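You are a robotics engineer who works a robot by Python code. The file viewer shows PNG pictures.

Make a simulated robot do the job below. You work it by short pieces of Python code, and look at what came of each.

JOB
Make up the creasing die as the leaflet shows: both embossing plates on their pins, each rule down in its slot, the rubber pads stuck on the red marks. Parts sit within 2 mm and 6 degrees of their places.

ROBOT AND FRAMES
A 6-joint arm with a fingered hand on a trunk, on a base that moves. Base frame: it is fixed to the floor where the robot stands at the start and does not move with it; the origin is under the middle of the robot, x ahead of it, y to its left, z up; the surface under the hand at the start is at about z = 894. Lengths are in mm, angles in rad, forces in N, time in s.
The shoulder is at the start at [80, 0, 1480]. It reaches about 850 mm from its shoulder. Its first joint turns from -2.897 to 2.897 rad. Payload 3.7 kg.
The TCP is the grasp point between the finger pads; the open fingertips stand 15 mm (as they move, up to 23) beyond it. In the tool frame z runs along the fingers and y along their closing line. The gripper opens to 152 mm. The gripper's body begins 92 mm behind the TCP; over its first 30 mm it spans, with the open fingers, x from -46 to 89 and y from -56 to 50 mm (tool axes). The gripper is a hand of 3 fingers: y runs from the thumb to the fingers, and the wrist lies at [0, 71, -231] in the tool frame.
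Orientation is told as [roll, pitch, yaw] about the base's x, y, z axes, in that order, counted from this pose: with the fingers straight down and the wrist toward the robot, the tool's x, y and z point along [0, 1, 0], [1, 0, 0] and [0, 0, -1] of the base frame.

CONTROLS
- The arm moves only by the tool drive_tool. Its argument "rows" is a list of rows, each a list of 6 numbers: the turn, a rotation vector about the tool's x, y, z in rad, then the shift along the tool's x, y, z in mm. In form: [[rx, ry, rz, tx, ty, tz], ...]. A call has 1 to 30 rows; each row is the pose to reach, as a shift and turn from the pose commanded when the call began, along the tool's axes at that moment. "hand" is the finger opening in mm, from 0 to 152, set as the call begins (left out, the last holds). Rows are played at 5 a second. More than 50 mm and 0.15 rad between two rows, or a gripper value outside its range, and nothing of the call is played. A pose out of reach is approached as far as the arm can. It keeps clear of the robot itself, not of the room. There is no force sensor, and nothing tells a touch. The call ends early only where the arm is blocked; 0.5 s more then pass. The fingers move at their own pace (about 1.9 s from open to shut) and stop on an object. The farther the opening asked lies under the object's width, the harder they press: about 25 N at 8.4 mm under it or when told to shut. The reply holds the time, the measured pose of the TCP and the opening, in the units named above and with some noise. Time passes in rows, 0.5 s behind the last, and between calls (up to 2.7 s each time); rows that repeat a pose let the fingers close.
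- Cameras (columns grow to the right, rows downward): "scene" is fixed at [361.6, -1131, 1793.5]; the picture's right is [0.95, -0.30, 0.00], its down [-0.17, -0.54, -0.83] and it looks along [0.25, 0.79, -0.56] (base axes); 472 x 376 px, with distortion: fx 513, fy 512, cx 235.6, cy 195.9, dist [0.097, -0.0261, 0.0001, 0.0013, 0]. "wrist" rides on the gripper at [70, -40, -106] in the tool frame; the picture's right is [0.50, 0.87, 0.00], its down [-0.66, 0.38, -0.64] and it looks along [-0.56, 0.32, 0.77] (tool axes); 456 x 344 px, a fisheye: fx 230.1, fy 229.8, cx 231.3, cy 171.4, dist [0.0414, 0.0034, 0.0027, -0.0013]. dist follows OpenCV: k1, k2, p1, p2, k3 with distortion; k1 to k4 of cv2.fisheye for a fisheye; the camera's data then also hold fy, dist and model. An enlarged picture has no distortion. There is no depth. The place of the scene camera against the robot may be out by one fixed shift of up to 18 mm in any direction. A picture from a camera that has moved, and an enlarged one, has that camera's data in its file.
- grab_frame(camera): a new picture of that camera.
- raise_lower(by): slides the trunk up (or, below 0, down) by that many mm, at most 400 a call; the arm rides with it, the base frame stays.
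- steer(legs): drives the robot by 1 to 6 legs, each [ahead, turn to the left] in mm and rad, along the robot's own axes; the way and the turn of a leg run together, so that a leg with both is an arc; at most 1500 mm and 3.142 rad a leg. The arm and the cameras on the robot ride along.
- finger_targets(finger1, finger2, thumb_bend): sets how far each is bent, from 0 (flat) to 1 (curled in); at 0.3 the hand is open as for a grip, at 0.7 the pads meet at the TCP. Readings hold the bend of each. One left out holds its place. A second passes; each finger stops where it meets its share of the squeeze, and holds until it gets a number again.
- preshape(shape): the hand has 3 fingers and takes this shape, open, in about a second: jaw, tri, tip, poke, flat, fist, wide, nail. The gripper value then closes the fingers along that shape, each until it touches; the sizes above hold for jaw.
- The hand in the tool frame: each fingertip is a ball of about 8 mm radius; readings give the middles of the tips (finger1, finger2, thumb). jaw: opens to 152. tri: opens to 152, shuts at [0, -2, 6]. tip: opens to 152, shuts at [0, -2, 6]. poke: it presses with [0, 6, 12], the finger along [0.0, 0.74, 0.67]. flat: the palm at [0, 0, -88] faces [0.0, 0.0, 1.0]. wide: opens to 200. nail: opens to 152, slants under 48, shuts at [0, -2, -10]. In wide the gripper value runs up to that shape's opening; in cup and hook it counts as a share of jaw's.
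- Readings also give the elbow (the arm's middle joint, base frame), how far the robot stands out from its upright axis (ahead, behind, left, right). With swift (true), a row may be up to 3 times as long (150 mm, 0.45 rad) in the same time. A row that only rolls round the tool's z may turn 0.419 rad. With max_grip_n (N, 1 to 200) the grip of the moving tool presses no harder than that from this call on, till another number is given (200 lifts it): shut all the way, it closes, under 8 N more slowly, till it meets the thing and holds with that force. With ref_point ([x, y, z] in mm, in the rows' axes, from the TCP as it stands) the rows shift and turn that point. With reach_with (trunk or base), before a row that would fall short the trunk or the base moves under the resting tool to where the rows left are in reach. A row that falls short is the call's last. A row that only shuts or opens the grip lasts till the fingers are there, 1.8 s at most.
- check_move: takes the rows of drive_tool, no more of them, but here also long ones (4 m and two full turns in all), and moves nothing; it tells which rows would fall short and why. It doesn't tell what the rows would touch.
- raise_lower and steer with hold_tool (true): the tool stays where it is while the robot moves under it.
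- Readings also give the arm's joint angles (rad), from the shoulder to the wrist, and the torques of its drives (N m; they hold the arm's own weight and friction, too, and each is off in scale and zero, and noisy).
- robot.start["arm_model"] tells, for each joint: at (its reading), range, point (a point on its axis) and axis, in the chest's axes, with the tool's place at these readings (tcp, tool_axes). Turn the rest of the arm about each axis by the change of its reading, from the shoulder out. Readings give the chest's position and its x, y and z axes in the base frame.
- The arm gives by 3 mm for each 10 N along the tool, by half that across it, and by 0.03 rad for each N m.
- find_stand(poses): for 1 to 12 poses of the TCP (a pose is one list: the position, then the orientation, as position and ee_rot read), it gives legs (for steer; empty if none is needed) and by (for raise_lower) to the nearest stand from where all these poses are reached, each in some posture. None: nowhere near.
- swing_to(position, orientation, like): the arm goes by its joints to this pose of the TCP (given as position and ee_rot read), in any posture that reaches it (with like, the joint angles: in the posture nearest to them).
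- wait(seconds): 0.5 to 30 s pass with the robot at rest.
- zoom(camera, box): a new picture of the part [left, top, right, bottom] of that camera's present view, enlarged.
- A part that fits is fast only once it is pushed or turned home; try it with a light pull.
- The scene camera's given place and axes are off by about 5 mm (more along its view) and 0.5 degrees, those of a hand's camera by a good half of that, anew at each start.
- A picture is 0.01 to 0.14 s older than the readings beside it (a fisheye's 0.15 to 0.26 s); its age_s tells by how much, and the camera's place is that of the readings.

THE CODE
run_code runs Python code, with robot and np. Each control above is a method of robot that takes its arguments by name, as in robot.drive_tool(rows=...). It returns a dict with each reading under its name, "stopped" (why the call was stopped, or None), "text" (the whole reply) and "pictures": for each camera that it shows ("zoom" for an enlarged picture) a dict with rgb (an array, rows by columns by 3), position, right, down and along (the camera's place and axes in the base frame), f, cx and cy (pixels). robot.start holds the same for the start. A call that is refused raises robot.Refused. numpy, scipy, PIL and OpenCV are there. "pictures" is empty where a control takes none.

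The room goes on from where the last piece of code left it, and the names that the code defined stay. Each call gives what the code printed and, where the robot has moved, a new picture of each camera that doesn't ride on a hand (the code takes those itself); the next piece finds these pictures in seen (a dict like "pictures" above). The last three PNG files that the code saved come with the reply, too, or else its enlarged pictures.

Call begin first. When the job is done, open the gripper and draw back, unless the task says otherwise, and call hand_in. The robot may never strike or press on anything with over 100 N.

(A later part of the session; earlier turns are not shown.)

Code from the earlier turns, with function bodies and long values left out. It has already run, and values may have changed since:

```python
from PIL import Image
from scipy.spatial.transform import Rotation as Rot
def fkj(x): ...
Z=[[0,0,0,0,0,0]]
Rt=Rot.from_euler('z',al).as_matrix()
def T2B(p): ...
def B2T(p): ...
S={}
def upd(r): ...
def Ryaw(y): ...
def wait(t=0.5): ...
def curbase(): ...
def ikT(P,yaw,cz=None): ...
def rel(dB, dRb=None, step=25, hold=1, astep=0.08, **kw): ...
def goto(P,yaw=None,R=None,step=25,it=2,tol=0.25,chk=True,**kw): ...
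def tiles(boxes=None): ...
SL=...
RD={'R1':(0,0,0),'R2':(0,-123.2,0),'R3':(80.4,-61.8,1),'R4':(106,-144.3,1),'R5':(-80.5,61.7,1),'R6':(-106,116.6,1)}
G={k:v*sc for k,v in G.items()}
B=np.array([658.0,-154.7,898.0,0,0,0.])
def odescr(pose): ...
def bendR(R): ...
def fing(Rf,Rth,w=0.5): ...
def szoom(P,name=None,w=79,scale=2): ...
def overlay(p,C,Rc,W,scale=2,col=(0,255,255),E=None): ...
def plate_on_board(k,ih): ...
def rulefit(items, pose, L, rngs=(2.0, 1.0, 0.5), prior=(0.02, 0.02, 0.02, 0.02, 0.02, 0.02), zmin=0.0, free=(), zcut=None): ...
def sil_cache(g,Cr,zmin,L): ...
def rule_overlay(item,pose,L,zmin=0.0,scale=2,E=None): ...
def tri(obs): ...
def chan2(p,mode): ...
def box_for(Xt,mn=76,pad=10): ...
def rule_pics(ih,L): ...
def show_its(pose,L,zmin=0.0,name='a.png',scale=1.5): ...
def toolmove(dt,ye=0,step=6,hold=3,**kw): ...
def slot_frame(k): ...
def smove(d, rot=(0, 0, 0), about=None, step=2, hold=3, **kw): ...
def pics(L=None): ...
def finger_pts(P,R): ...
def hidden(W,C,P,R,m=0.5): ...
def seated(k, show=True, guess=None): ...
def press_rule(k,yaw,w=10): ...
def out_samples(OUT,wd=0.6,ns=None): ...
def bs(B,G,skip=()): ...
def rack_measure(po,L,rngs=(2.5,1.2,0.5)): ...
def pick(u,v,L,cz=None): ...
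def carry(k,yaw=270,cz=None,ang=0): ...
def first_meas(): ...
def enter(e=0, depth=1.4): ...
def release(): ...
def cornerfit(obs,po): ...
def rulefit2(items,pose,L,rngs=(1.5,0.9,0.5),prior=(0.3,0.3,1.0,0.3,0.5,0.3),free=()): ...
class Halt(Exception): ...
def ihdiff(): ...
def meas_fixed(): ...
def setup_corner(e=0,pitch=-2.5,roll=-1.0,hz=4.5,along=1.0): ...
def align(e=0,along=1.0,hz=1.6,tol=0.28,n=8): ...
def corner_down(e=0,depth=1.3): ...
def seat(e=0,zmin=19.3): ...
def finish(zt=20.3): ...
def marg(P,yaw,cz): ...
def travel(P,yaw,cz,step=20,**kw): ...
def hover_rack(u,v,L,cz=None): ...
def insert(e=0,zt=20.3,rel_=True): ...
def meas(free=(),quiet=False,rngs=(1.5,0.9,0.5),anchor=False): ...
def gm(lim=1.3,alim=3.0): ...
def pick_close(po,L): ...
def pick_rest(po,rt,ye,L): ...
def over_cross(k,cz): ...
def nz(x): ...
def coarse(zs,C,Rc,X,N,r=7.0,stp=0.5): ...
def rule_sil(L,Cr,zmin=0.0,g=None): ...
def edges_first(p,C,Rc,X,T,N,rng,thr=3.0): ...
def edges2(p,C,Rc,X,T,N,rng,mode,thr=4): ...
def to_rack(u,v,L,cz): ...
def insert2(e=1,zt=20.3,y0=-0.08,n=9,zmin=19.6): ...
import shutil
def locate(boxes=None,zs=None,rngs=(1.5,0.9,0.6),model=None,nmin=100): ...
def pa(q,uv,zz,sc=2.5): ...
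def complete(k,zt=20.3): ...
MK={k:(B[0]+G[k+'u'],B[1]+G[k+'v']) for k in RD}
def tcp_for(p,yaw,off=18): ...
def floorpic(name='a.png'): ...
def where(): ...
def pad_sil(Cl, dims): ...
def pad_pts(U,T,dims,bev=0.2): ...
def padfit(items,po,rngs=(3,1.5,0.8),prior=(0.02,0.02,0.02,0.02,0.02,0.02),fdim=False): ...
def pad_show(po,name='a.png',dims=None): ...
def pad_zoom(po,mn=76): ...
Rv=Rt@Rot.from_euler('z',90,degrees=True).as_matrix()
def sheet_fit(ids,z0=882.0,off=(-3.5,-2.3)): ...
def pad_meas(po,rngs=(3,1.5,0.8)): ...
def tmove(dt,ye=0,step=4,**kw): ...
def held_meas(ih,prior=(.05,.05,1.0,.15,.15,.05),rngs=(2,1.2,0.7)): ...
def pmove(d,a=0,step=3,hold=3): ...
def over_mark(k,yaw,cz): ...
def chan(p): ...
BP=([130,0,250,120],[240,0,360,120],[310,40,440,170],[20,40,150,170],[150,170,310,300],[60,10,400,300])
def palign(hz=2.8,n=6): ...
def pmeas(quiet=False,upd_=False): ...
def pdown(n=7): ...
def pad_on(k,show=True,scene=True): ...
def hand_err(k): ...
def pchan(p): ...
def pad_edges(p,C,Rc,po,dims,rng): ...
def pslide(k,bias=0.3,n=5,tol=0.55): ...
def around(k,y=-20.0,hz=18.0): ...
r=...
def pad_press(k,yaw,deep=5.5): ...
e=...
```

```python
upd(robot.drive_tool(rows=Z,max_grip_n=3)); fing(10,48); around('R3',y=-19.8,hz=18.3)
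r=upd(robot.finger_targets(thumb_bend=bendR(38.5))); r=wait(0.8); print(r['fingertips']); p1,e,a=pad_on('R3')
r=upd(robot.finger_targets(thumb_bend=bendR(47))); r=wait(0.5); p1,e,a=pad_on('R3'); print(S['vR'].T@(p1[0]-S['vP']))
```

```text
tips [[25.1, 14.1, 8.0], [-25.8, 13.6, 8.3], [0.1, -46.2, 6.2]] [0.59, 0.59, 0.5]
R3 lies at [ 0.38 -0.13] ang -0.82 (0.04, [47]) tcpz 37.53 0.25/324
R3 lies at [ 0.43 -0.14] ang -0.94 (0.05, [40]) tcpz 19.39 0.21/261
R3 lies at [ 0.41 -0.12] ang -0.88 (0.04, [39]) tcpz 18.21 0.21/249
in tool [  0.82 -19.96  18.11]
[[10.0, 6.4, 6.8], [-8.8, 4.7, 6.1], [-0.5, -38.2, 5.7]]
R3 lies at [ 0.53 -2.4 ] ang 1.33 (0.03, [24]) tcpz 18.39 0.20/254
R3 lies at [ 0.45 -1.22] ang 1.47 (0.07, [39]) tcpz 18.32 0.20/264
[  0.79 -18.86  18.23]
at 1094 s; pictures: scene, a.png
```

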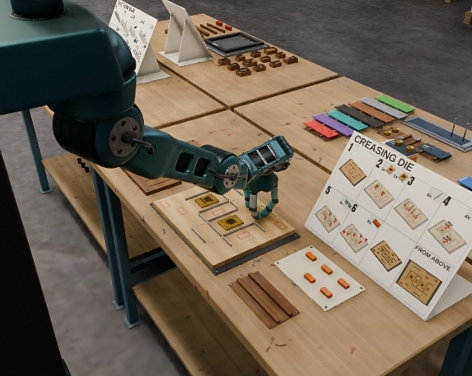

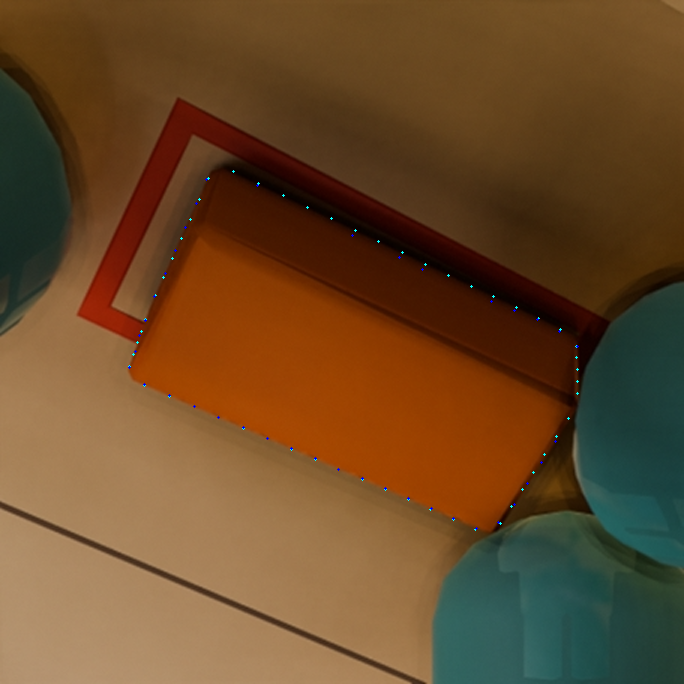

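```python
def thumb(R,w=0.5):
    r=upd(robot.finger_targets(thumb_bend=bendR(R))); r=wait(w); return r['fingertips']
def settle(k,pinch=True):
    if pinch: print(thumb(38.5))
    pslide(k,bias=0.9)
    thumb(41); thumb(46); p1,e,a=pad_on(k,False)
    tmove([0,2.0,0],step=1); rel([0,0,3],step=1.5,hold=0); rel([0,0,14],step=5,hold=3); return pad_on(k)
p1,e,a=settle('R3')
def pad_press(k,yaw,deep=5.5,hold=7):
    upd(robot.drive_tool(rows=Z*6,hand=0,max_grip_n=20)); R=Ryaw(yaw); tgt=np.r_[MK[k],B[2]+29.5]+B2T(R[:,1])*8.0
    d=locate(BP,nmin=80); dr=Rot.from_matrix(R@S['vR'].T).as_rotvec(); rel(tgt-d[:3],B2T(dr)*(np.abs(B2T(dr))>0.008),step=4,hold=3); d=locate(BP,nmin=80)
    for i in range(2):
        e=tgt-d[:3]
        if np.abs(e[:2]).max()<0.9 and abs(e[2])<1.0: break
        rel(0.8*e,hold=3); d=locate(BP,nmin=80)
    d0=d.copy(); tq0=S['r']['joint torques']; dz=B[2]+27.4-deep-d[2]
    rel([0,0,dz],step=3.5,hold=hold); r=S['r']
    try: d=locate(BP,nmin=80)
    except Halt as ex: print(ex)
    print('press: from',d0[:3]-tgt+[0,0,29.5],'to',d[:3]-tgt+[0,0,29.5],d[3:5],'tq',tq0,r['joint torques'],r.get('stopped'),r['fingertips'])
    szoom([*MK[k],B[2]+8],'b.png',w=50)
    rel([0,0,-dz+2],step=5,hold=1); rel([0,0,6],step=6,hold=0,hand=50); upd(robot.drive_tool(rows=Z*4)); wait(0.5)
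    return pad_on(k)
if np.hypot(*e[:2])<0.9: p1,e,a=pad_press('R3',270,deep=12,hold=16)
```

```text
[[8.3, 5.1, 5.6], [-8.8, 4.7, 6.1], [-0.2, -38.0, 6.3]]
R3 lies at [ 0.35 -2.43] ang 3.26 (0.02, [19]) tcpz 18.42 0.21/258
R3 lies at [-0.14 -0.63] ang 0.64 (0.02, [33]) tcpz 19.28 0.17/263
R3 lies at [0.11 0.27] ang 0.20 (0.08, [46]) tcpz 19.31 0.19/264
R3 lies at [0.15 0.21] ang 0.26 (0.05, [50]) tcpz 35.43 0.18/280
press: from [ 0.35  0.3  30.17] to [ 0.55 -0.11 26.76] [ 0.16 -0.06] tq [0.18, 20.5, 1.51, 6.88, 0.73, 0.06, -0.04] [-0.12, 10.73, 1.48, 1.91, -0.32, 1.07, -0.76] None [[5.2, 3.1, 6.8], [-6.7, 2.9, 5.8], [-0.1, -7.0, 4.5]]
R3 lies at [0.19 0.23] ang 0.33 (0.04, [41]) tcpz 38.05 0.23/303
at 1116 s; pictures: scene, b.png, a.png
```

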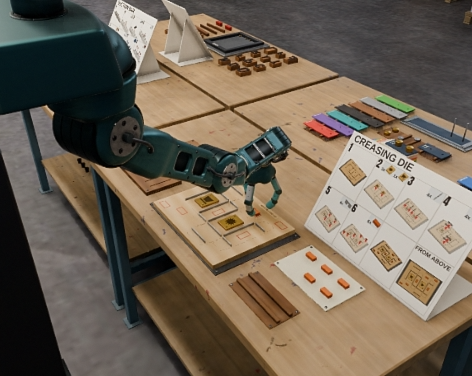

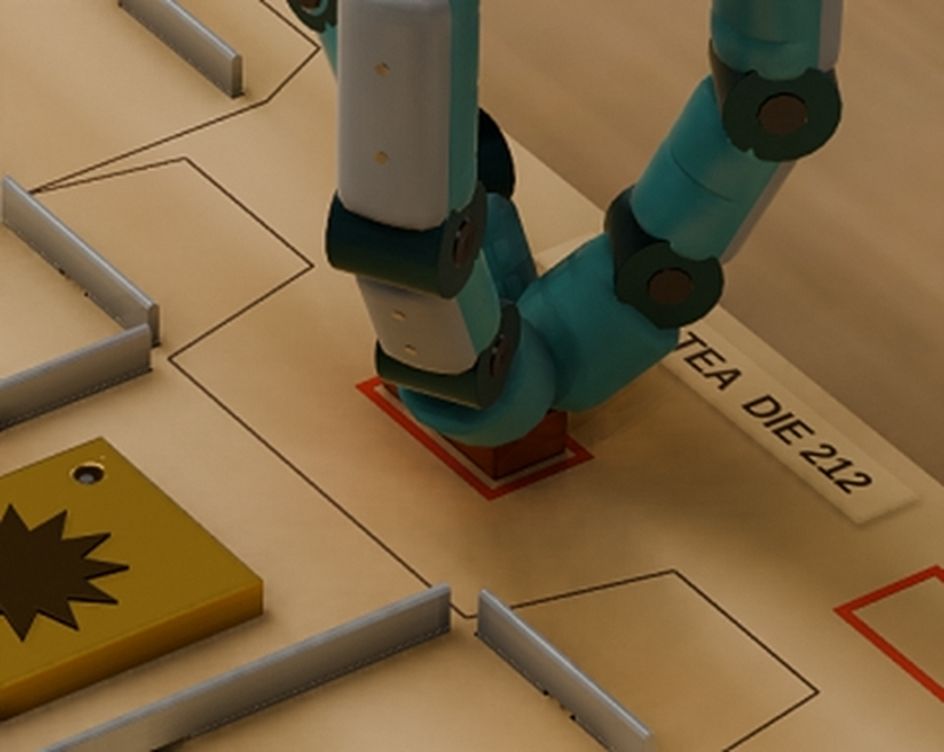

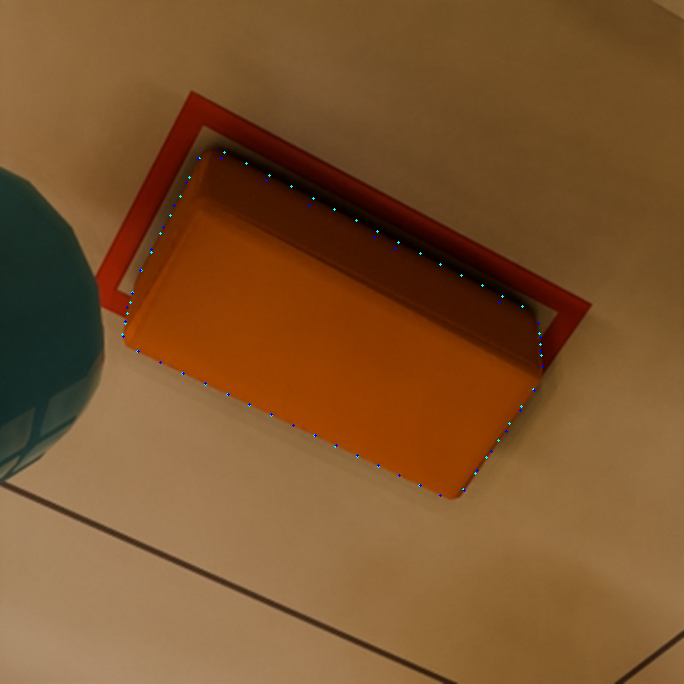

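```python
def pad_test(k):
    upd(robot.drive_tool(rows=Z,max_grip_n=3)); fing(10,48,1.0); around(k,y=-19.6,hz=18.3)
    print(thumb(39,0.8)); p1,e,a=pad_on(k)
    thumb(41); thumb(47); p1,e,a=pad_on(k); print(S['vR'].T@(p1[0]-S['vP'])); return e,a
pad_test('R3')
```

```text
tips [[22.7, 13.3, 7.2], [-23.2, 14.7, 7.3], [0.1, -48.1, 6.4]] [0.6, 0.6, 0.49]
R3 lies at [0.16 0.22] ang 0.28 (0.06, [50]) tcpz 38.00 0.21/324
R3 lies at [0.22 0.27] ang 0.43 (0.05, [39]) tcpz 19.21 0.22/253
R3 lies at [0.23 0.25] ang 0.21 (0.05, [36]) tcpz 18.05 0.22/237
in tool [  0.19 -19.47  17.94]
[[8.3, 4.9, 7.8], [-8.2, 4.7, 6.4], [-0.4, -40.9, 6.4]]
R3 lies at [0.21 0.15] ang 0.41 (0.03, [27]) tcpz 18.08 0.17/241
R3 lies at [0.17 0.24] ang 0.17 (0.06, [41]) tcpz 18.05 0.21/260
[  0.11 -19.44  17.94]
at 1127 s; pictures: scene, a.png
```

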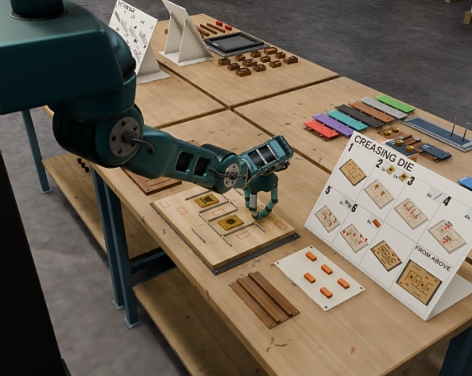

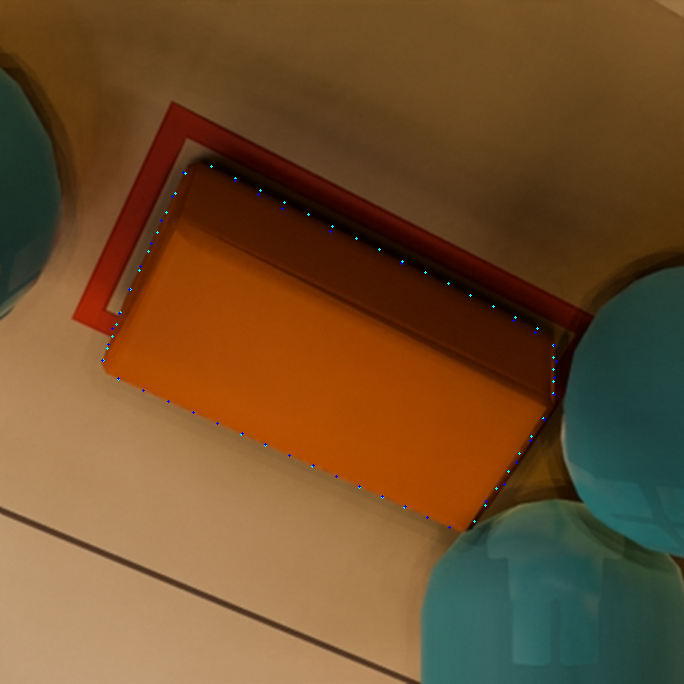

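```python
print(thumb(36,1.0),S['r']['bend']); p1,e,a=pad_on('R3'); shutil.copy('a.png','b.png')
print(thumb(41)); print(thumb(47)); p1,e,a=pad_on('R3'); print(S['vR'].T@(p1[0]-S['vP']))
```

```text
[[10.3, 5.5, 6.3], [-9.6, 5.6, 6.1], [-0.3, -38.2, 5.6]] [0.68, 0.68, 0.55]
R3 lies at [-0.42 -3.19] ang -2.08 (0.03, [33]) tcpz 18.04 0.17/233
[[9.3, 4.8, 6.0], [-7.9, 4.9, 5.2], [0.4, -43.0, 6.2]]
[[9.3, 4.8, 6.0], [-7.9, 4.9, 5.2], [0.0, -48.8, 6.0]]
R3 lies at [0.56 0.18] ang 1.68 (0.03, [34]) tcpz 18.06 0.20/256
[  0.49 -19.39  17.95]
at 1132 s; pictures: scene, b.png, a.png
```

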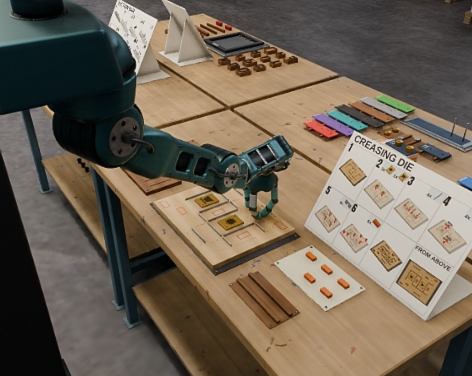

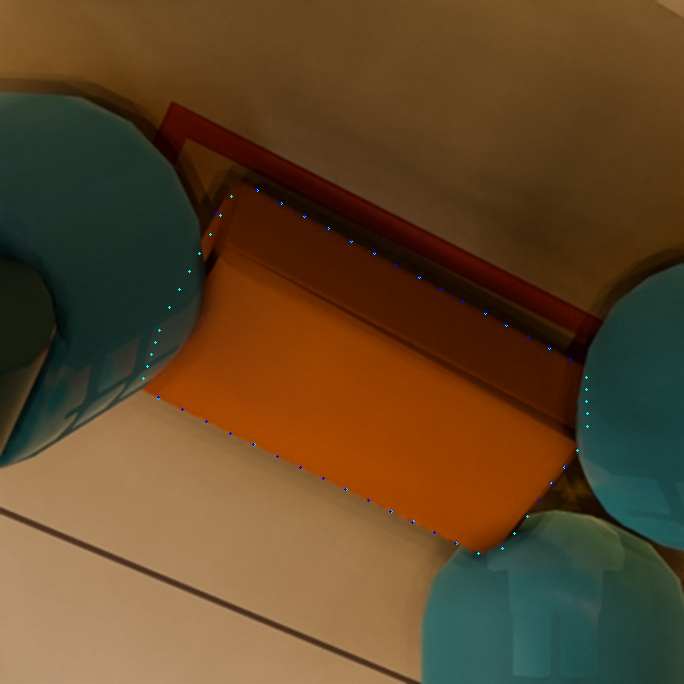

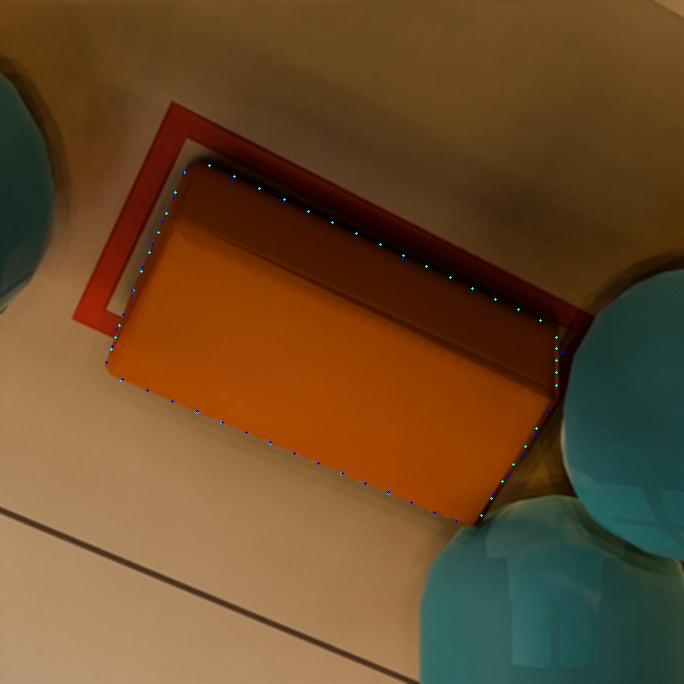

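```python
tmove([0,2.0,0],step=1); rel([0,0,3],step=1.5,hold=0); rel([0,0,14],step=5,hold=3); p1,e,a=pad_on('R3')
if np.hypot(*e[:2])<0.9: p1,e,a=pad_press('R3',270,deep=20,hold=20)
```

```text
R3 lies at [0.5  0.12] ang 1.61 (0.07, [48]) tcpz 34.87 0.20/259
press: from [ 0.16  0.02 29.3 ] to [ 0.97 -0.22 26.51] [0.23 0.08] tq [-0.58, 21.7, 1.59, 6.91, 0.73, 0.05, -0.06] [-0.8, 2.9, 1.38, -1.36, -0.84, 2.06, -1.54] None [[4.7, 3.2, 6.1], [-5.9, 3.7, 6.5], [0.9, -5.7, 6.0]]
R3 lies at [0.59 0.12] ang 1.74 (0.03, [35]) tcpz 37.29 0.24/315
at 1150 s; pictures: scene, b.png, a.png
```

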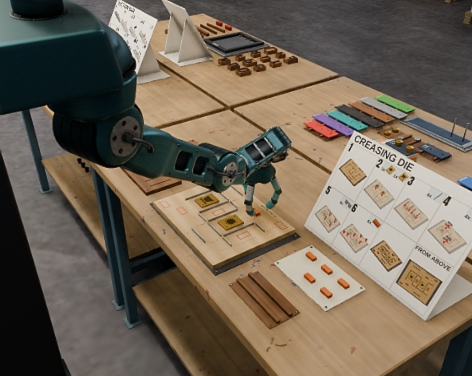

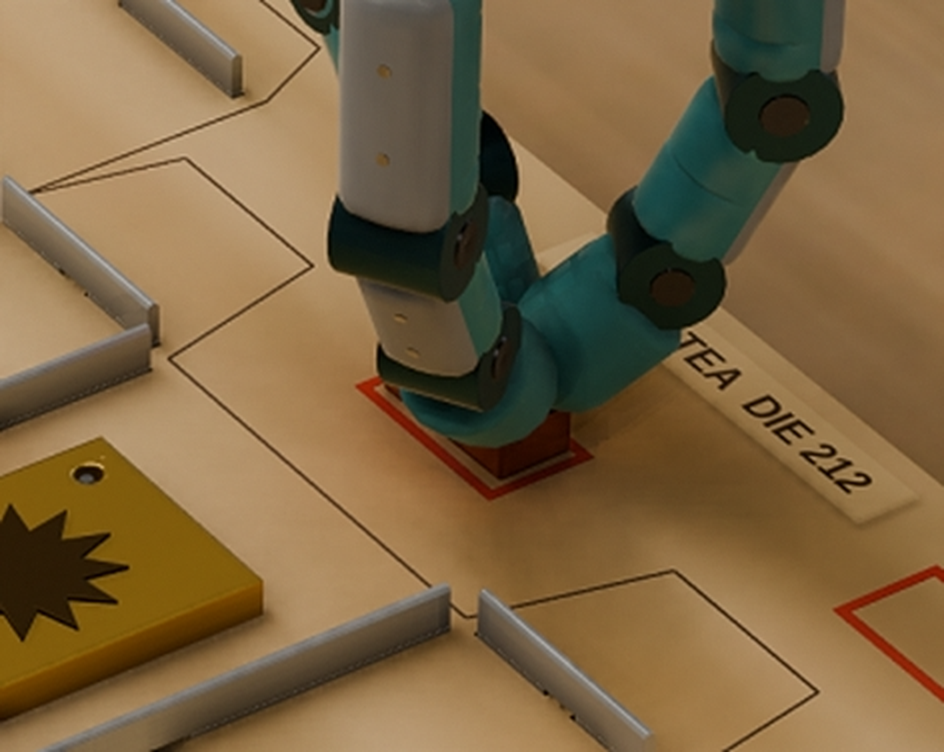

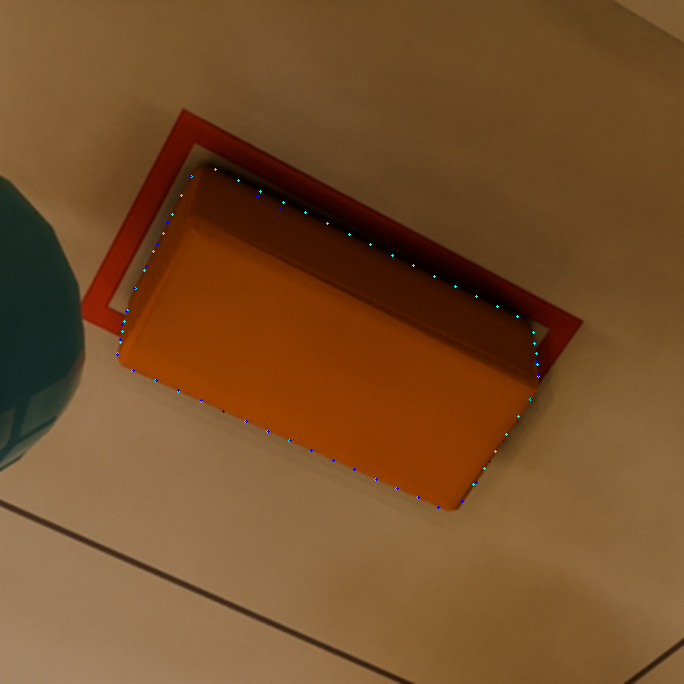

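```python
upd(robot.drive_tool(rows=Z,max_grip_n=2)); fing(20,49,1.0); around('R3',y=-21,hz=18.3); p0,e0,a0=pad_on('R3',False)
for Rth in (45,43.5,42,40.5,39):
    print(Rth,thumb(Rth,0.8)); p1,e,a=pad_on('R3'); print('   end at',(S['vR'].T@(p1[0]-S['vP']))[1]-15)
    if abs(e[1]-e0[1])>0.5: break
shutil.copy('a.png','b.png'); thumb(49); p1,e,a=pad_on('R3')
```

```text
tips [[23.7, 14.1, 6.0], [-23.9, 14.4, 5.6], [0.4, -50.3, 6.4]] [0.6, 0.6, 0.48]
R3 lies at [0.53 0.12] ang 1.74 (0.06, [46]) tcpz 37.23 0.21/340
R3 lies at [0.58 0.12] ang 1.74 (0.07, [39]) tcpz 19.81 0.21/263
R3 lies at [0.61 0.14] ang 1.62 (0.05, [37]) tcpz 18.54 0.20/259
in tool [ -0.06 -21.3   18.42]
R3 lies at [0.62 0.15] ang 1.62 (0.05, [37]) tcpz 18.54 0.20/265
45 [[18.5, 11.5, 6.1], [-18.1, 10.6, 5.4], [0.3, -47.3, 5.8]]
R3 lies at [0.53 0.1 ] ang 1.78 (0.1, [48]) tcpz 18.48 0.22/254
   end at -36.31460560728226
43.5 [[18.5, 11.5, 6.1], [-18.1, 10.6, 5.4], [-0.4, -44.7, 5.8]]
R3 lies at [0.56 0.02] ang 1.71 (0.07, [41]) tcpz 18.48 0.23/251
   end at -36.23330760290803
42 [[18.5, 11.5, 6.1], [-18.1, 10.6, 5.4], [0.1, -43.2, 5.8]]
R3 lies at [ 0.58 -0.02] ang 1.72 (0.04, [33]) tcpz 18.47 0.21/246
   end at -36.133539192797826
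40.5 [[18.5, 11.5, 6.1], [-18.1, 10.6, 5.4], [0.6, -41.3, 5.9]]
R3 lies at [0.44 1.02] ang 0.93 (0.03, [18]) tcpz 18.47 0.21/251
   end at -37.24052957656728
R3 lies at [0.47 0.01] ang 1.05 (0.01, [15]) tcpz 18.48 0.21/267
at 1165 s; pictures: scene, b.png, a.png
```

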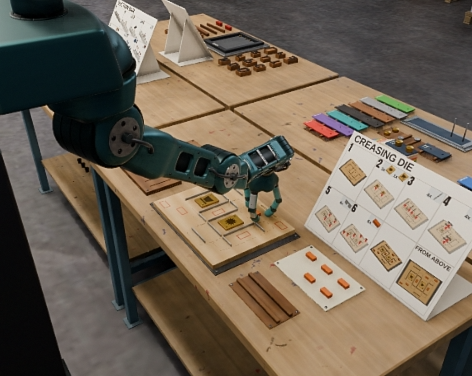

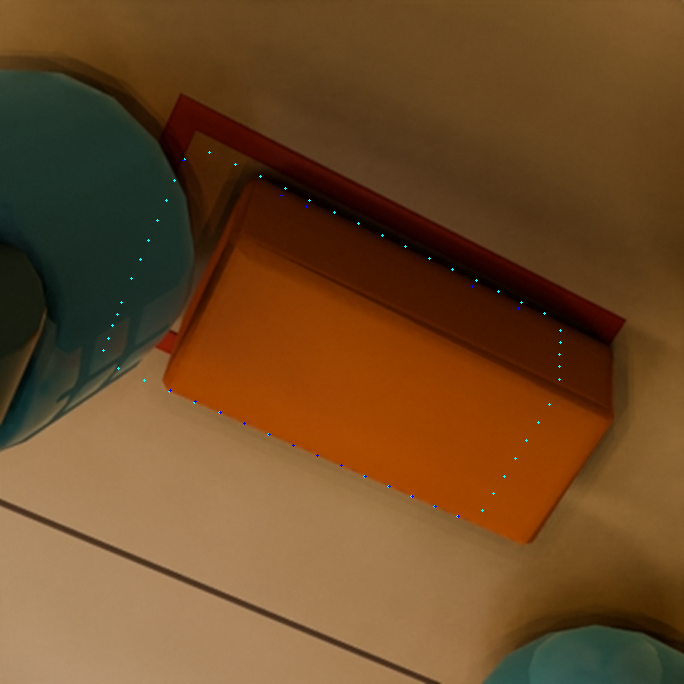

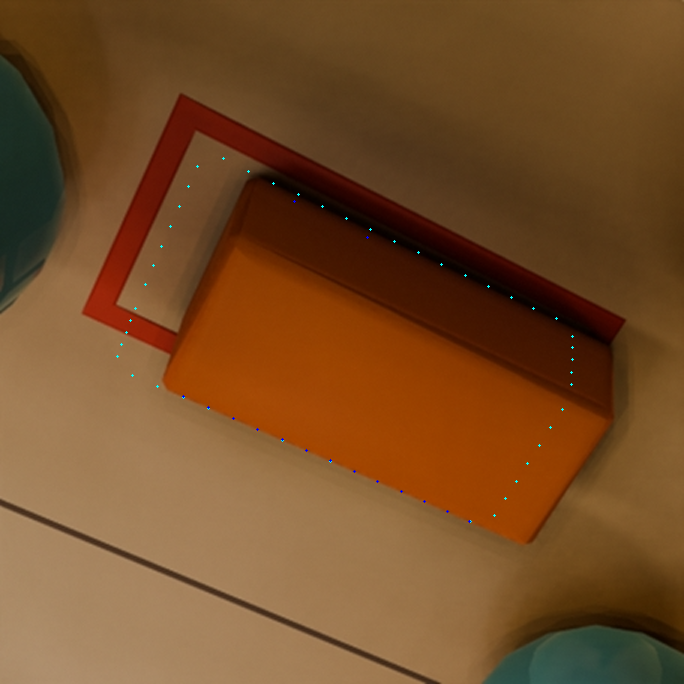

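```python
def pad_on(k,show=True,guess=None):
    Rk=Rv if RD[k][2] else Rt; c=np.array(MK[k]); z=pad_zoom((T2B([*c,B[2]]),Rk)); d=locate(zs=[z]+tiles(BP),nmin=80)
    its=[(z,S['C'],S['Rc'],1)]; ax=B2T(Rk[:,0])[:2]; res=[]
    for s in (0,-3,3):
        p1,ft,dm=padfit(its,(T2B([*(c+s*ax),B[2]]),Rk),rngs=(3,2,1.2,0.7),prior=(.02,.02,30,30,30,.02)); ne=int((S['pE'][0][:,3]==0).sum()); res.append((ft[1][0]+2*ne,p1,ft,S['pE'],ne))
        if ne>=7: break
    _,p1,ft,S['pE'],ne=max(res,key=lambda r:r[0]); o=odescr(p1); e=o[:3]-[*c,B[2]]; a=(o[5]-90*RD[k][2]+90)%180-90
    print(k,'lies at',e[:2],'ang %.2f'%a,ft,'ends',ne,'tcpz %.2f'%(d[2]-B[2]),'%.2f/%d'%S['fit'])
    if show: pad_show(p1)
    return p1,e,a
tmove([0,1.5,0],step=1); p0,e0,a0=pad_on('R3',False); print('   end at',(S['vR'].T@(p0[0]-S['vP']))[1]-15)
ims=[]
for Rth in (45,43.5,42,40.5,39,37.5):
    print(Rth,thumb(Rth,0.8)); p1,e,a=pad_on('R3'); print('   end at',(S['vR'].T@(p1[0]-S['vP']))[1]-15); ims.append(np.asarray(Image.open('a.png'))[100:450,50:350])
    if abs(e[1]-e0[1])>2.0: break
Image.fromarray(np.hstack(ims)).save('b.png'); thumb(46)
```

```text
R3 lies at [ 0.5  -3.54] ang 0.84 (0.05, [40]) ends 19 tcpz 18.21 0.18/274
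   end at -33.62036995749472
45 [[18.5, 11.5, 6.1], [-18.1, 10.6, 5.4], [0.1, -47.2, 6.7]]
R3 lies at [ 0.46 -3.53] ang 0.97 (0.08, [45]) ends 20 tcpz 18.32 0.19/277
   end at -33.47799364616874
43.5 [[18.5, 11.5, 6.1], [-18.1, 10.6, 5.4], [0.5, -44.4, 6.0]]
R3 lies at [ 0.52 -3.56] ang 0.76 (0.05, [39]) ends 20 tcpz 18.33 0.21/265
   end at -33.460773906828656
42 [[18.5, 11.5, 6.1], [-18.1, 10.6, 5.4], [0.2, -42.0, 6.1]]
R3 lies at [ 0.47 -3.56] ang 0.95 (0.08, [45]) ends 20 tcpz 18.32 0.21/255
   end at -33.46217825465352
40.5 [[18.5, 11.5, 6.1], [-18.1, 10.6, 5.4], [0.0, -40.8, 6.6]]
R3 lies at [ 0.47 -3.61] ang 0.89 (0.06, [39]) ends 16 tcpz 18.34 0.22/255
   end at -33.410939781336225
39 [[18.5, 11.5, 6.1], [-18.1, 10.6, 5.4], [0.0, -40.8, 6.6]]
R3 lies at [ 0.51 -3.61] ang 0.89 (0.04, [35]) ends 16 tcpz 18.34 0.21/256
   end at -33.42047385822982
37.5 [[18.5, 11.5, 6.1], [-18.1, 10.6, 5.4], [0.2, -38.6, 6.0]]
R3 lies at [ 0.26 -5.15] ang 0.19 (0.08, [46]) ends 16 tcpz 18.34 0.21/259
   end at -31.878268697377965
at 1178 s; pictures: scene, a.png, b.png
```

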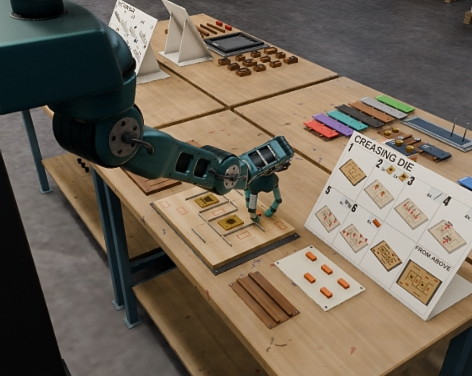

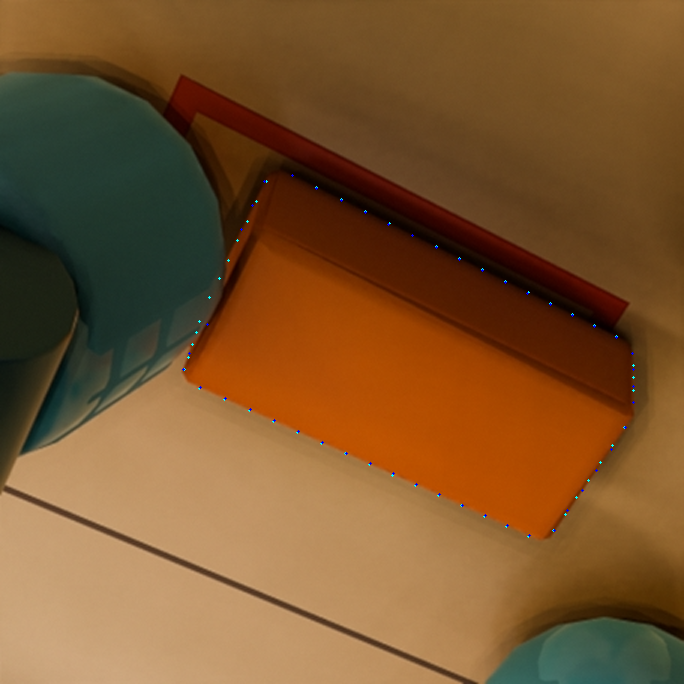

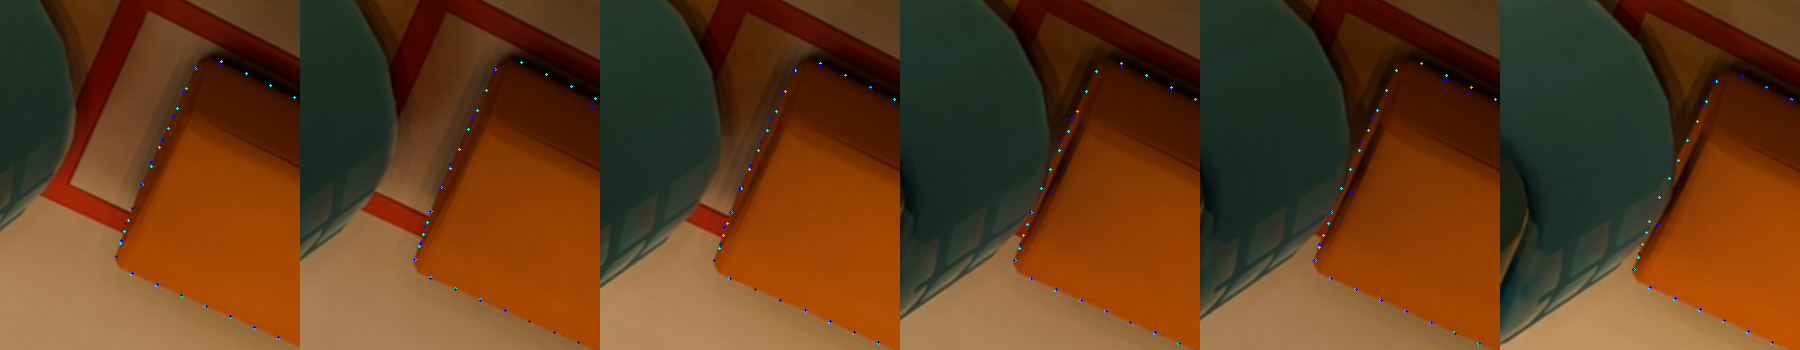

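```python
rel([0,0,3],step=1.5,hold=0); rel([0,0,24],step=6,hold=2); upd(robot.drive_tool(rows=Z*7,hand=0,max_grip_n=20)); print(S['r']['fingertips'])
PARTS={'star':(0,-65,6.5,0),'cup':(0,65,6.5,0)}
for k in SL: PARTS[k]=(G[k+'u'],G[k+'v'],8.0,-5.0 if SL[k][2]==0 else 10.0)
def part_tcp(k,z): u,v,top,oy=PARTS[k]; return np.array([B[0]+u,B[1]+v-oy,B[2]+z])
for k in PARTS: print(k,[round(float(min(marg(part_tcp(k,z),270,c) for z in (8,42))),2) for c in (1300,1340,1380,1428,1474)])
def press_part(k,cz,deep=15):
    top=PARTS[k][2]; tgt=part_tcp(k,top+17+2.8)
    travel(part_tcp(k,42),270,cz,step=20); goto(part_tcp(k,top+17+6),270,it=1,step=6); wait(0.5); d=locate(BP,nmin=80)
    for i in range(4):
        e=tgt-d[:3]
        if np.abs(e[:2]).max()<0.9 and abs(e[2])<1.2: break
        assert np.abs(e).max()<8
        rel((1 if i==0 else 0.75)*e,hold=3); d=locate(BP,nmin=80)
    d0=d.copy(); tq0=np.array(S['r']['joint torques']); dz=B[2]+top+17-deep-d[2]
    rel([0,0,dz],step=3.0,hold=8); r=S['r']; q=B2T(S['P'])
    try: d=locate(BP,nmin=80)
    except Halt as ex: print(ex)
    c=B2T(r['chest position']); lev=(np.hypot(*(q[:2]-c[:2]-[80,0])))/1000
    print(k,'from',d0[:3]-part_tcp(k,0),'to',d[:3]-part_tcp(k,0),'force %.0f N'%((tq0[1]-r['joint torques'][1])/lev),r.get('stopped'),S['fit'])
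    szoom(part_tcp(k,8),'b.png',w=60)
    rel([0,0,-dz],step=4,hold=0); rel([0,0,42-top-20],step=8,hold=1)
press_part('star',1428)
```

```text
[[5.4, 3.4, 6.3], [-4.3, 2.8, 7.1], [-0.2, -6.7, 5.3]]
star [0.19, 0.29, 0.39, 0.52, 0.64]
cup [0.47, 0.57, 0.53, 0.23, -9.0]
L1 [0.54, 0.4, 0.13, -9.0, -9.0]
L2 [0.38, 0.48, 0.59, 0.49, 0.08]
L3 [0.27, 0.37, 0.48, 0.62, 0.47]
L4 [0.13, 0.22, 0.33, 0.46, 0.59]
M1 [-9.0, -9.0, -9.0, -9.0, -9.0]
M2 [0.44, 0.26, -9.0, -9.0, -9.0]
M3 [0.11, 0.21, 0.32, 0.46, 0.59]
M4 [0.07, 0.18, 0.3, 0.44, 0.58]
S1 [0.4, 0.49, 0.48, 0.14, -9.0]
S2 [0.22, 0.33, 0.44, 0.58, 0.72]
S3 [0.15, 0.24, 0.33, 0.47, 0.41]
S4 [-0.0, 0.1, 0.21, 0.34, 0.47]
star from [-0.01 -0.47 26.73] to [-0.54  0.09 23.33] force 27 N None (np.float64(0.171), 465)
at 1193 s; pictures: scene, b.png
```

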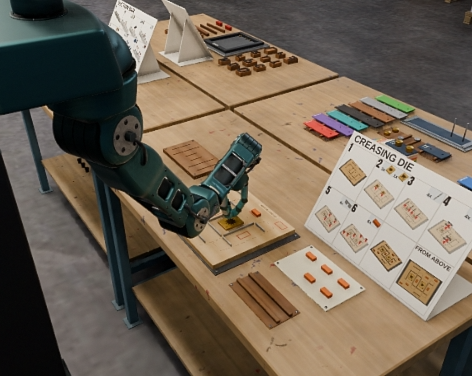

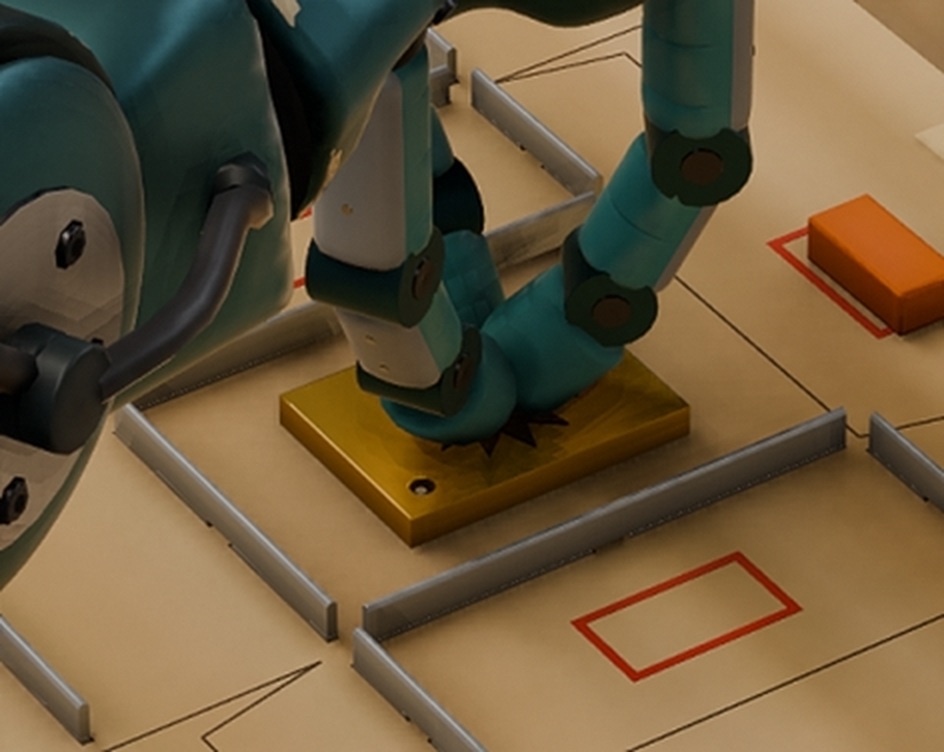

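```python
print(S['r']['elbow'],S['r']['joint angles'])
AM=robot.start['arm_model']; print(AM)
for k in ('M1','M2','L1'): print(k,[round(float(min(marg(part_tcp(k,z),270,c) for z in (8,42))),2) for c in (1180,1220,1260,1300)],[round(float(min(marg(part_tcp(k,z),300,c) for z in (8,42))),2) for c in (1180,1220,1260,1300)],[round(float(min(marg(part_tcp(k,z),230,c) for z in (8,42))),2) for c in (1220,1260,1300,1340)])
```

```text
[517.9, -263.6, 1142.1] [-0.454, 0.492, 0.0, 1.312, 0.621, -1.477, 2.068]
{'at': [-0.43563, 1.33989, 0.0, 0.03997, 0.30439, -2.0101, 0.4756], 'range': [[-2.86234, 2.86234], [-1.15192, 2.16421], [0.0, 0.0], [0.03491, 2.56563], [-2.86234, 2.86234], [-2.00713, 0.95993], [-3.00197, 3.00197]], 'point': [[79.9, -0.2, 98.3], [79.9, -0.1, 0.1], [170.3, 41.9, -23.4], [388.4, 143.4, -43.9], [456.9, 175.3, -94.2], [615.4, 249.0, -127.9], [570.5, 249.1, -181.6]], 'axis': [[0.0, 0.0001, -1.0], [0.4219, -0.9066, -0.0001], [0.0, 0.0, 0.0], [0.4219, -0.9066, -0.0001], [0.8902, 0.4143, -0.1897], [0.351, -0.8889, -0.2944], [-0.6415, 0.0008, -0.7671]], 'slides': [False, False, False, False, False, False, False], 'tcp': [545.0, 249.2, -358.6], 'tool_axes': [[0.0003, 1.0, 0.0008], [1.0, -0.0003, 0.0017], [0.0017, 0.0008, -1.0]]}
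M1 [0.05, -9.0, -9.0, -9.0] [-9.0, -9.0, -9.0, -9.0] [0.11, 0.12, 0.15, -9.0]
M2 [0.33, 0.4, 0.48, 0.43] [0.22, 0.14, -9.0, -9.0] [0.03, 0.04, 0.06, 0.07]
L1 [0.35, 0.42, 0.51, 0.54] [0.22, 0.29, 0.24, -9.0] [-0.09, -0.09, -0.08, -0.08]
at 1193 s; pictures: none, as the robot has not moved
```

```python
def joints_at(P,yaw,cz):
    x,m=ikT(P,yaw,cz)
    if x is None: return None
    b=curbase(); Rb=Rot.from_euler('z',b[2]).as_matrix(); Pn=fkj(x)[3]; return round(float(min(m,x[2]-0.35)),2),np.round([B2T(Rb@p+[b[0],b[1],cz]) for p in Pn[[2,4]]]).tolist()
PLAN=[('cup',270,1380),('L1',270,1330),('L2',270,1380),('L3',270,1428),('L4',270,1428),('M1',240,1260),('M2',270,1310),('M3',270,1428),('M4',270,1428),('S1',270,1380),('S2',270,1428),('S3',270,1428),('S4',270,1428)]
for k,y,c in PLAN: print(k,joints_at(part_tcp(k,10),y,c),joints_at(part_tcp(k,42),y,c))
for c in (1220,1240,1260): print(c,[joints_at([763-5,-90-3,z],240,c) for z in (908,940)])
```

```text
cup (0.53, [[451.0, -324.0, 1156.0], [658.0, -161.0, 1139.0]]) (0.65, [[451.0, -324.0, 1156.0], [658.0, -161.0, 1171.0]])
L1 (0.44, [[462.0, -292.0, 1144.0], [658.0, -116.0, 1139.0]]) (0.55, [[463.0, -292.0, 1146.0], [658.0, -116.0, 1171.0]])
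L2 (0.69, [[442.0, -348.0, 1133.0], [658.0, -196.0, 1139.0]]) (0.59, [[444.0, -347.0, 1135.0], [658.0, -196.0, 1171.0]])
L3 (0.72, [[431.0, -378.0, 1158.0], [658.0, -246.0, 1139.0]]) (0.62, [[430.0, -379.0, 1158.0], [658.0, -246.0, 1171.0]])
L4 (0.55, [[412.0, -421.0, 1134.0], [658.0, -326.0, 1139.0]]) (0.46, [[414.0, -421.0, 1135.0], [658.0, -326.0, 1171.0]])
M1 (0.34, [[509.0, -309.0, 1125.0], [728.0, -161.0, 1139.0]]) (0.32, [[511.0, -307.0, 1131.0], [728.0, -161.0, 1171.0]])
M2 (0.4, [[494.0, -319.0, 1139.0], [713.0, -171.0, 1139.0]]) (0.51, [[496.0, -318.0, 1142.0], [713.0, -171.0, 1171.0]])
M3 (0.55, [[370.0, -422.0, 1114.0], [603.0, -301.0, 1139.0]]) (0.46, [[374.0, -420.0, 1116.0], [603.0, -301.0, 1171.0]])
M4 (0.54, [[330.0, -436.0, 1099.0], [553.0, -301.0, 1139.0]]) (0.44, [[335.0, -432.0, 1101.0], [553.0, -301.0, 1171.0]])
S1 (0.48, [[481.0, -360.0, 1162.0], [713.0, -236.0, 1139.0]]) (0.61, [[481.0, -360.0, 1161.0], [713.0, -236.0, 1171.0]])
S2 (0.68, [[387.0, -387.0, 1130.0], [603.0, -236.0, 1139.0]]) (0.58, [[389.0, -386.0, 1132.0], [603.0, -236.0, 1171.0]])
S3 (0.56, [[458.0, -431.0, 1163.0], [713.0, -366.0, 1139.0]]) (0.47, [[457.0, -431.0, 1162.0], [713.0, -366.0, 1171.0]])
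S4 (0.44, [[355.0, -449.0, 1104.0], [603.0, -366.0, 1139.0]]) (0.34, [[360.0, -447.0, 1106.0], [603.0, -366.0, 1171.0]])
1220 [(0.3, [[509.0, -303.0, 1093.0], [723.0, -154.0, 1139.0]]), (0.28, [[513.0, -301.0, 1104.0], [723.0, -154.0, 1171.0]])]
1240 [(0.32, [[508.0, -304.0, 1107.0], [723.0, -154.0, 1139.0]]), (0.29, [[511.0, -302.0, 1117.0], [723.0, -154.0, 1171.0]])]
1260 [(0.34, [[506.0, -305.0, 1124.0], [723.0, -154.0, 1139.0]]), (0.31, [[509.0, -304.0, 1130.0], [723.0, -154.0, 1171.0]])]
at 1193 s; pictures: none, as the robot has not moved
```

```python
def part_tcp(k,z):
    u,v,top,oy=PARTS[k]
    return np.array([B[0]+u-5,B[1]+v,B[2]+z]) if k=='M1' else np.array([B[0]+u,B[1]+v-oy,B[2]+z])
def press_part(k,yaw,cz,deep=14):
    top=PARTS[k][2]; tgt=part_tcp(k,top+17+2.8)
    travel(part_tcp(k,42),yaw,cz,step=20); goto(part_tcp(k,top+17+6),yaw,it=1,step=6); wait(0.5); d=locate(BP,nmin=80)
    for i in range(4):
        e=tgt-d[:3]
        if np.abs(e[:2]).max()<0.9 and abs(e[2])<1.2: break
        assert np.abs(e).max()<8
        rel((1 if i==0 else 0.75)*e,hold=3); d=locate(BP,nmin=80)
    assert np.abs((tgt-d[:3])[:2]).max()<1.6
    d0=d.copy(); tq0=np.array(S['r']['joint torques']); dz=B[2]+top+17-deep-d[2]
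    rel([0,0,dz],step=3.0,hold=8); r=S['r']; q=B2T(S['P'])
    try: d=locate(BP,nmin=80)
    except Halt as ex: print(ex)
    c=B2T(r['chest position']); lev=(np.hypot(*(q[:2]-c[:2]-[80,0])))/1000
    print(k,'from',d0[:3]-part_tcp(k,0),'to',d[:3]-part_tcp(k,0),'force %.0f N'%((tq0[1]-r['joint torques'][1])/lev),r.get('stopped'),S['fit'])
    szoom(part_tcp(k,8),'b.png',w=60)
    rel([0,0,-dz],step=4,hold=0); rel([0,0,42-top-20],step=8,hold=1)
    assert d[2]-B[2]>top+14.5
for k,y,c in PLAN[:5]: press_part(k,y,c)
```

```text
cup from [-0.29  0.14 25.74] to [-0.35  0.19 23.39] force 27 N None (np.float64(0.209), 417)
L1 from [ 0.2   0.16 28.29] to [ 0.55  0.87 25.04] force 25 N None (np.float64(0.24), 385)
L2 from [ 0.26 -0.84 28.74] to [ 0.29 -0.21 25.01] force 29 N None (np.float64(0.191), 455)
L3 from [-0.13  0.05 27.11] to [ 0.15  0.49 25.  ] force 29 N None (np.float64(0.178), 540)
L4 from [-0.17 -0.33 27.67] to [ 0.1   0.22 24.98] force 25 N None (np.float64(0.141), 454)
at 1245 s; pictures: scene, b.png
```

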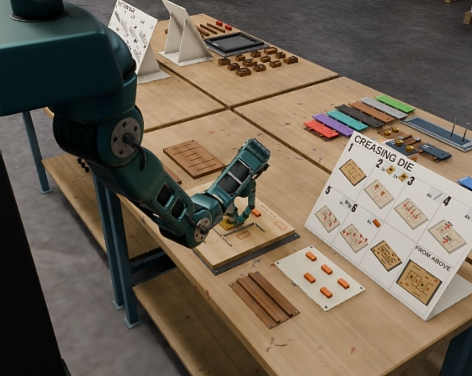

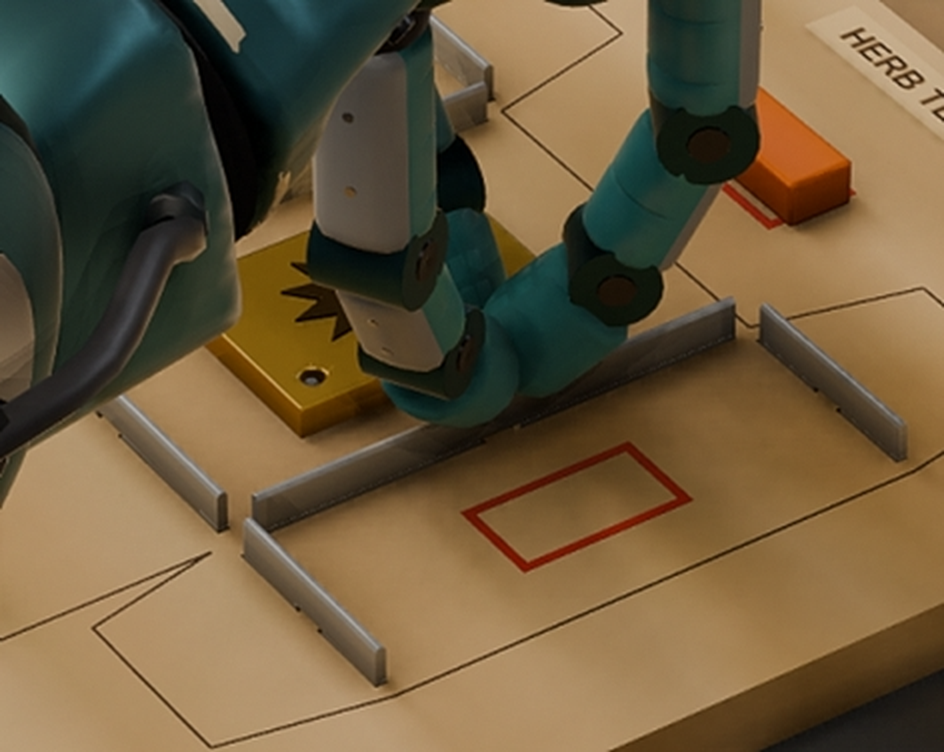

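```python
for k,y,c in (('M3',270,1428),('M4',270,1428)): press_part(k,y,c)
shutil.copy('b.png','a.png')
travel([B[0],B[1]+20,B[2]+42],270,1340)
for k,y,c in (('M2',270,1300),('M1',240,1255)): press_part(k,y,c)
```

```text
M3 from [ 0.29 -0.47 28.2 ] to [ 0.05  1.7  22.75] force 28 N None (np.float64(0.147), 398)
M4 from [ 0.14  0.6  27.47] to [ 0.21  1.07 22.62] force 24 N None (np.float64(0.152), 231)
M2 from [-0.29  0.03 28.08] to [ 0.45  0.63 22.9 ] force 20 N None (np.float64(0.221), 358)
Traceback (most recent call last):
  File "code165", line 4, in <module>
    for k,y,c in (('M2',270,1300),('M1',240,1255)): press_part(k,y,c)
                                                    ~~~~~~~~~~^^^^^^^
  File "code164", line 6, in press_part
    travel(part_tcp(k,42),yaw,cz,step=20); goto(part_tcp(k,top+17+6),yaw,it=1,step=6); wait(0.5); d=locate(BP,nmin=80)
                                                                                                    ~~~~~~^^^^^^^^^^^^
  File "code118", line 13, in locate
    if sc<nmin: raise Halt('board fit poor %s'%[(o[1:4],o[4]-C0) for o in out])
                ^^^^^^^^^^^^^^^^^^^^^^^^^^^^^^^^^^^^^^^^^^^^^^^^^^^^^^^^^^^^^^^
Halt: board fit poor [((np.float64(0.31014923657179694), 410, np.float64(0.12624132638521543)), array([-0.63, -1.49, -1.73])), ((np.float64(0.3101754846274182), 410, np.float64(0.1262414695177353)), array([-0.63, -1.49, -1.73])), ((np.float64(0.3102288010796105), 410, np.float64(0.1262407277690023)), array([-0.63, -1.49, -1.73]))]
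at 1281 s; pictures: scene, a.png, b.png
```

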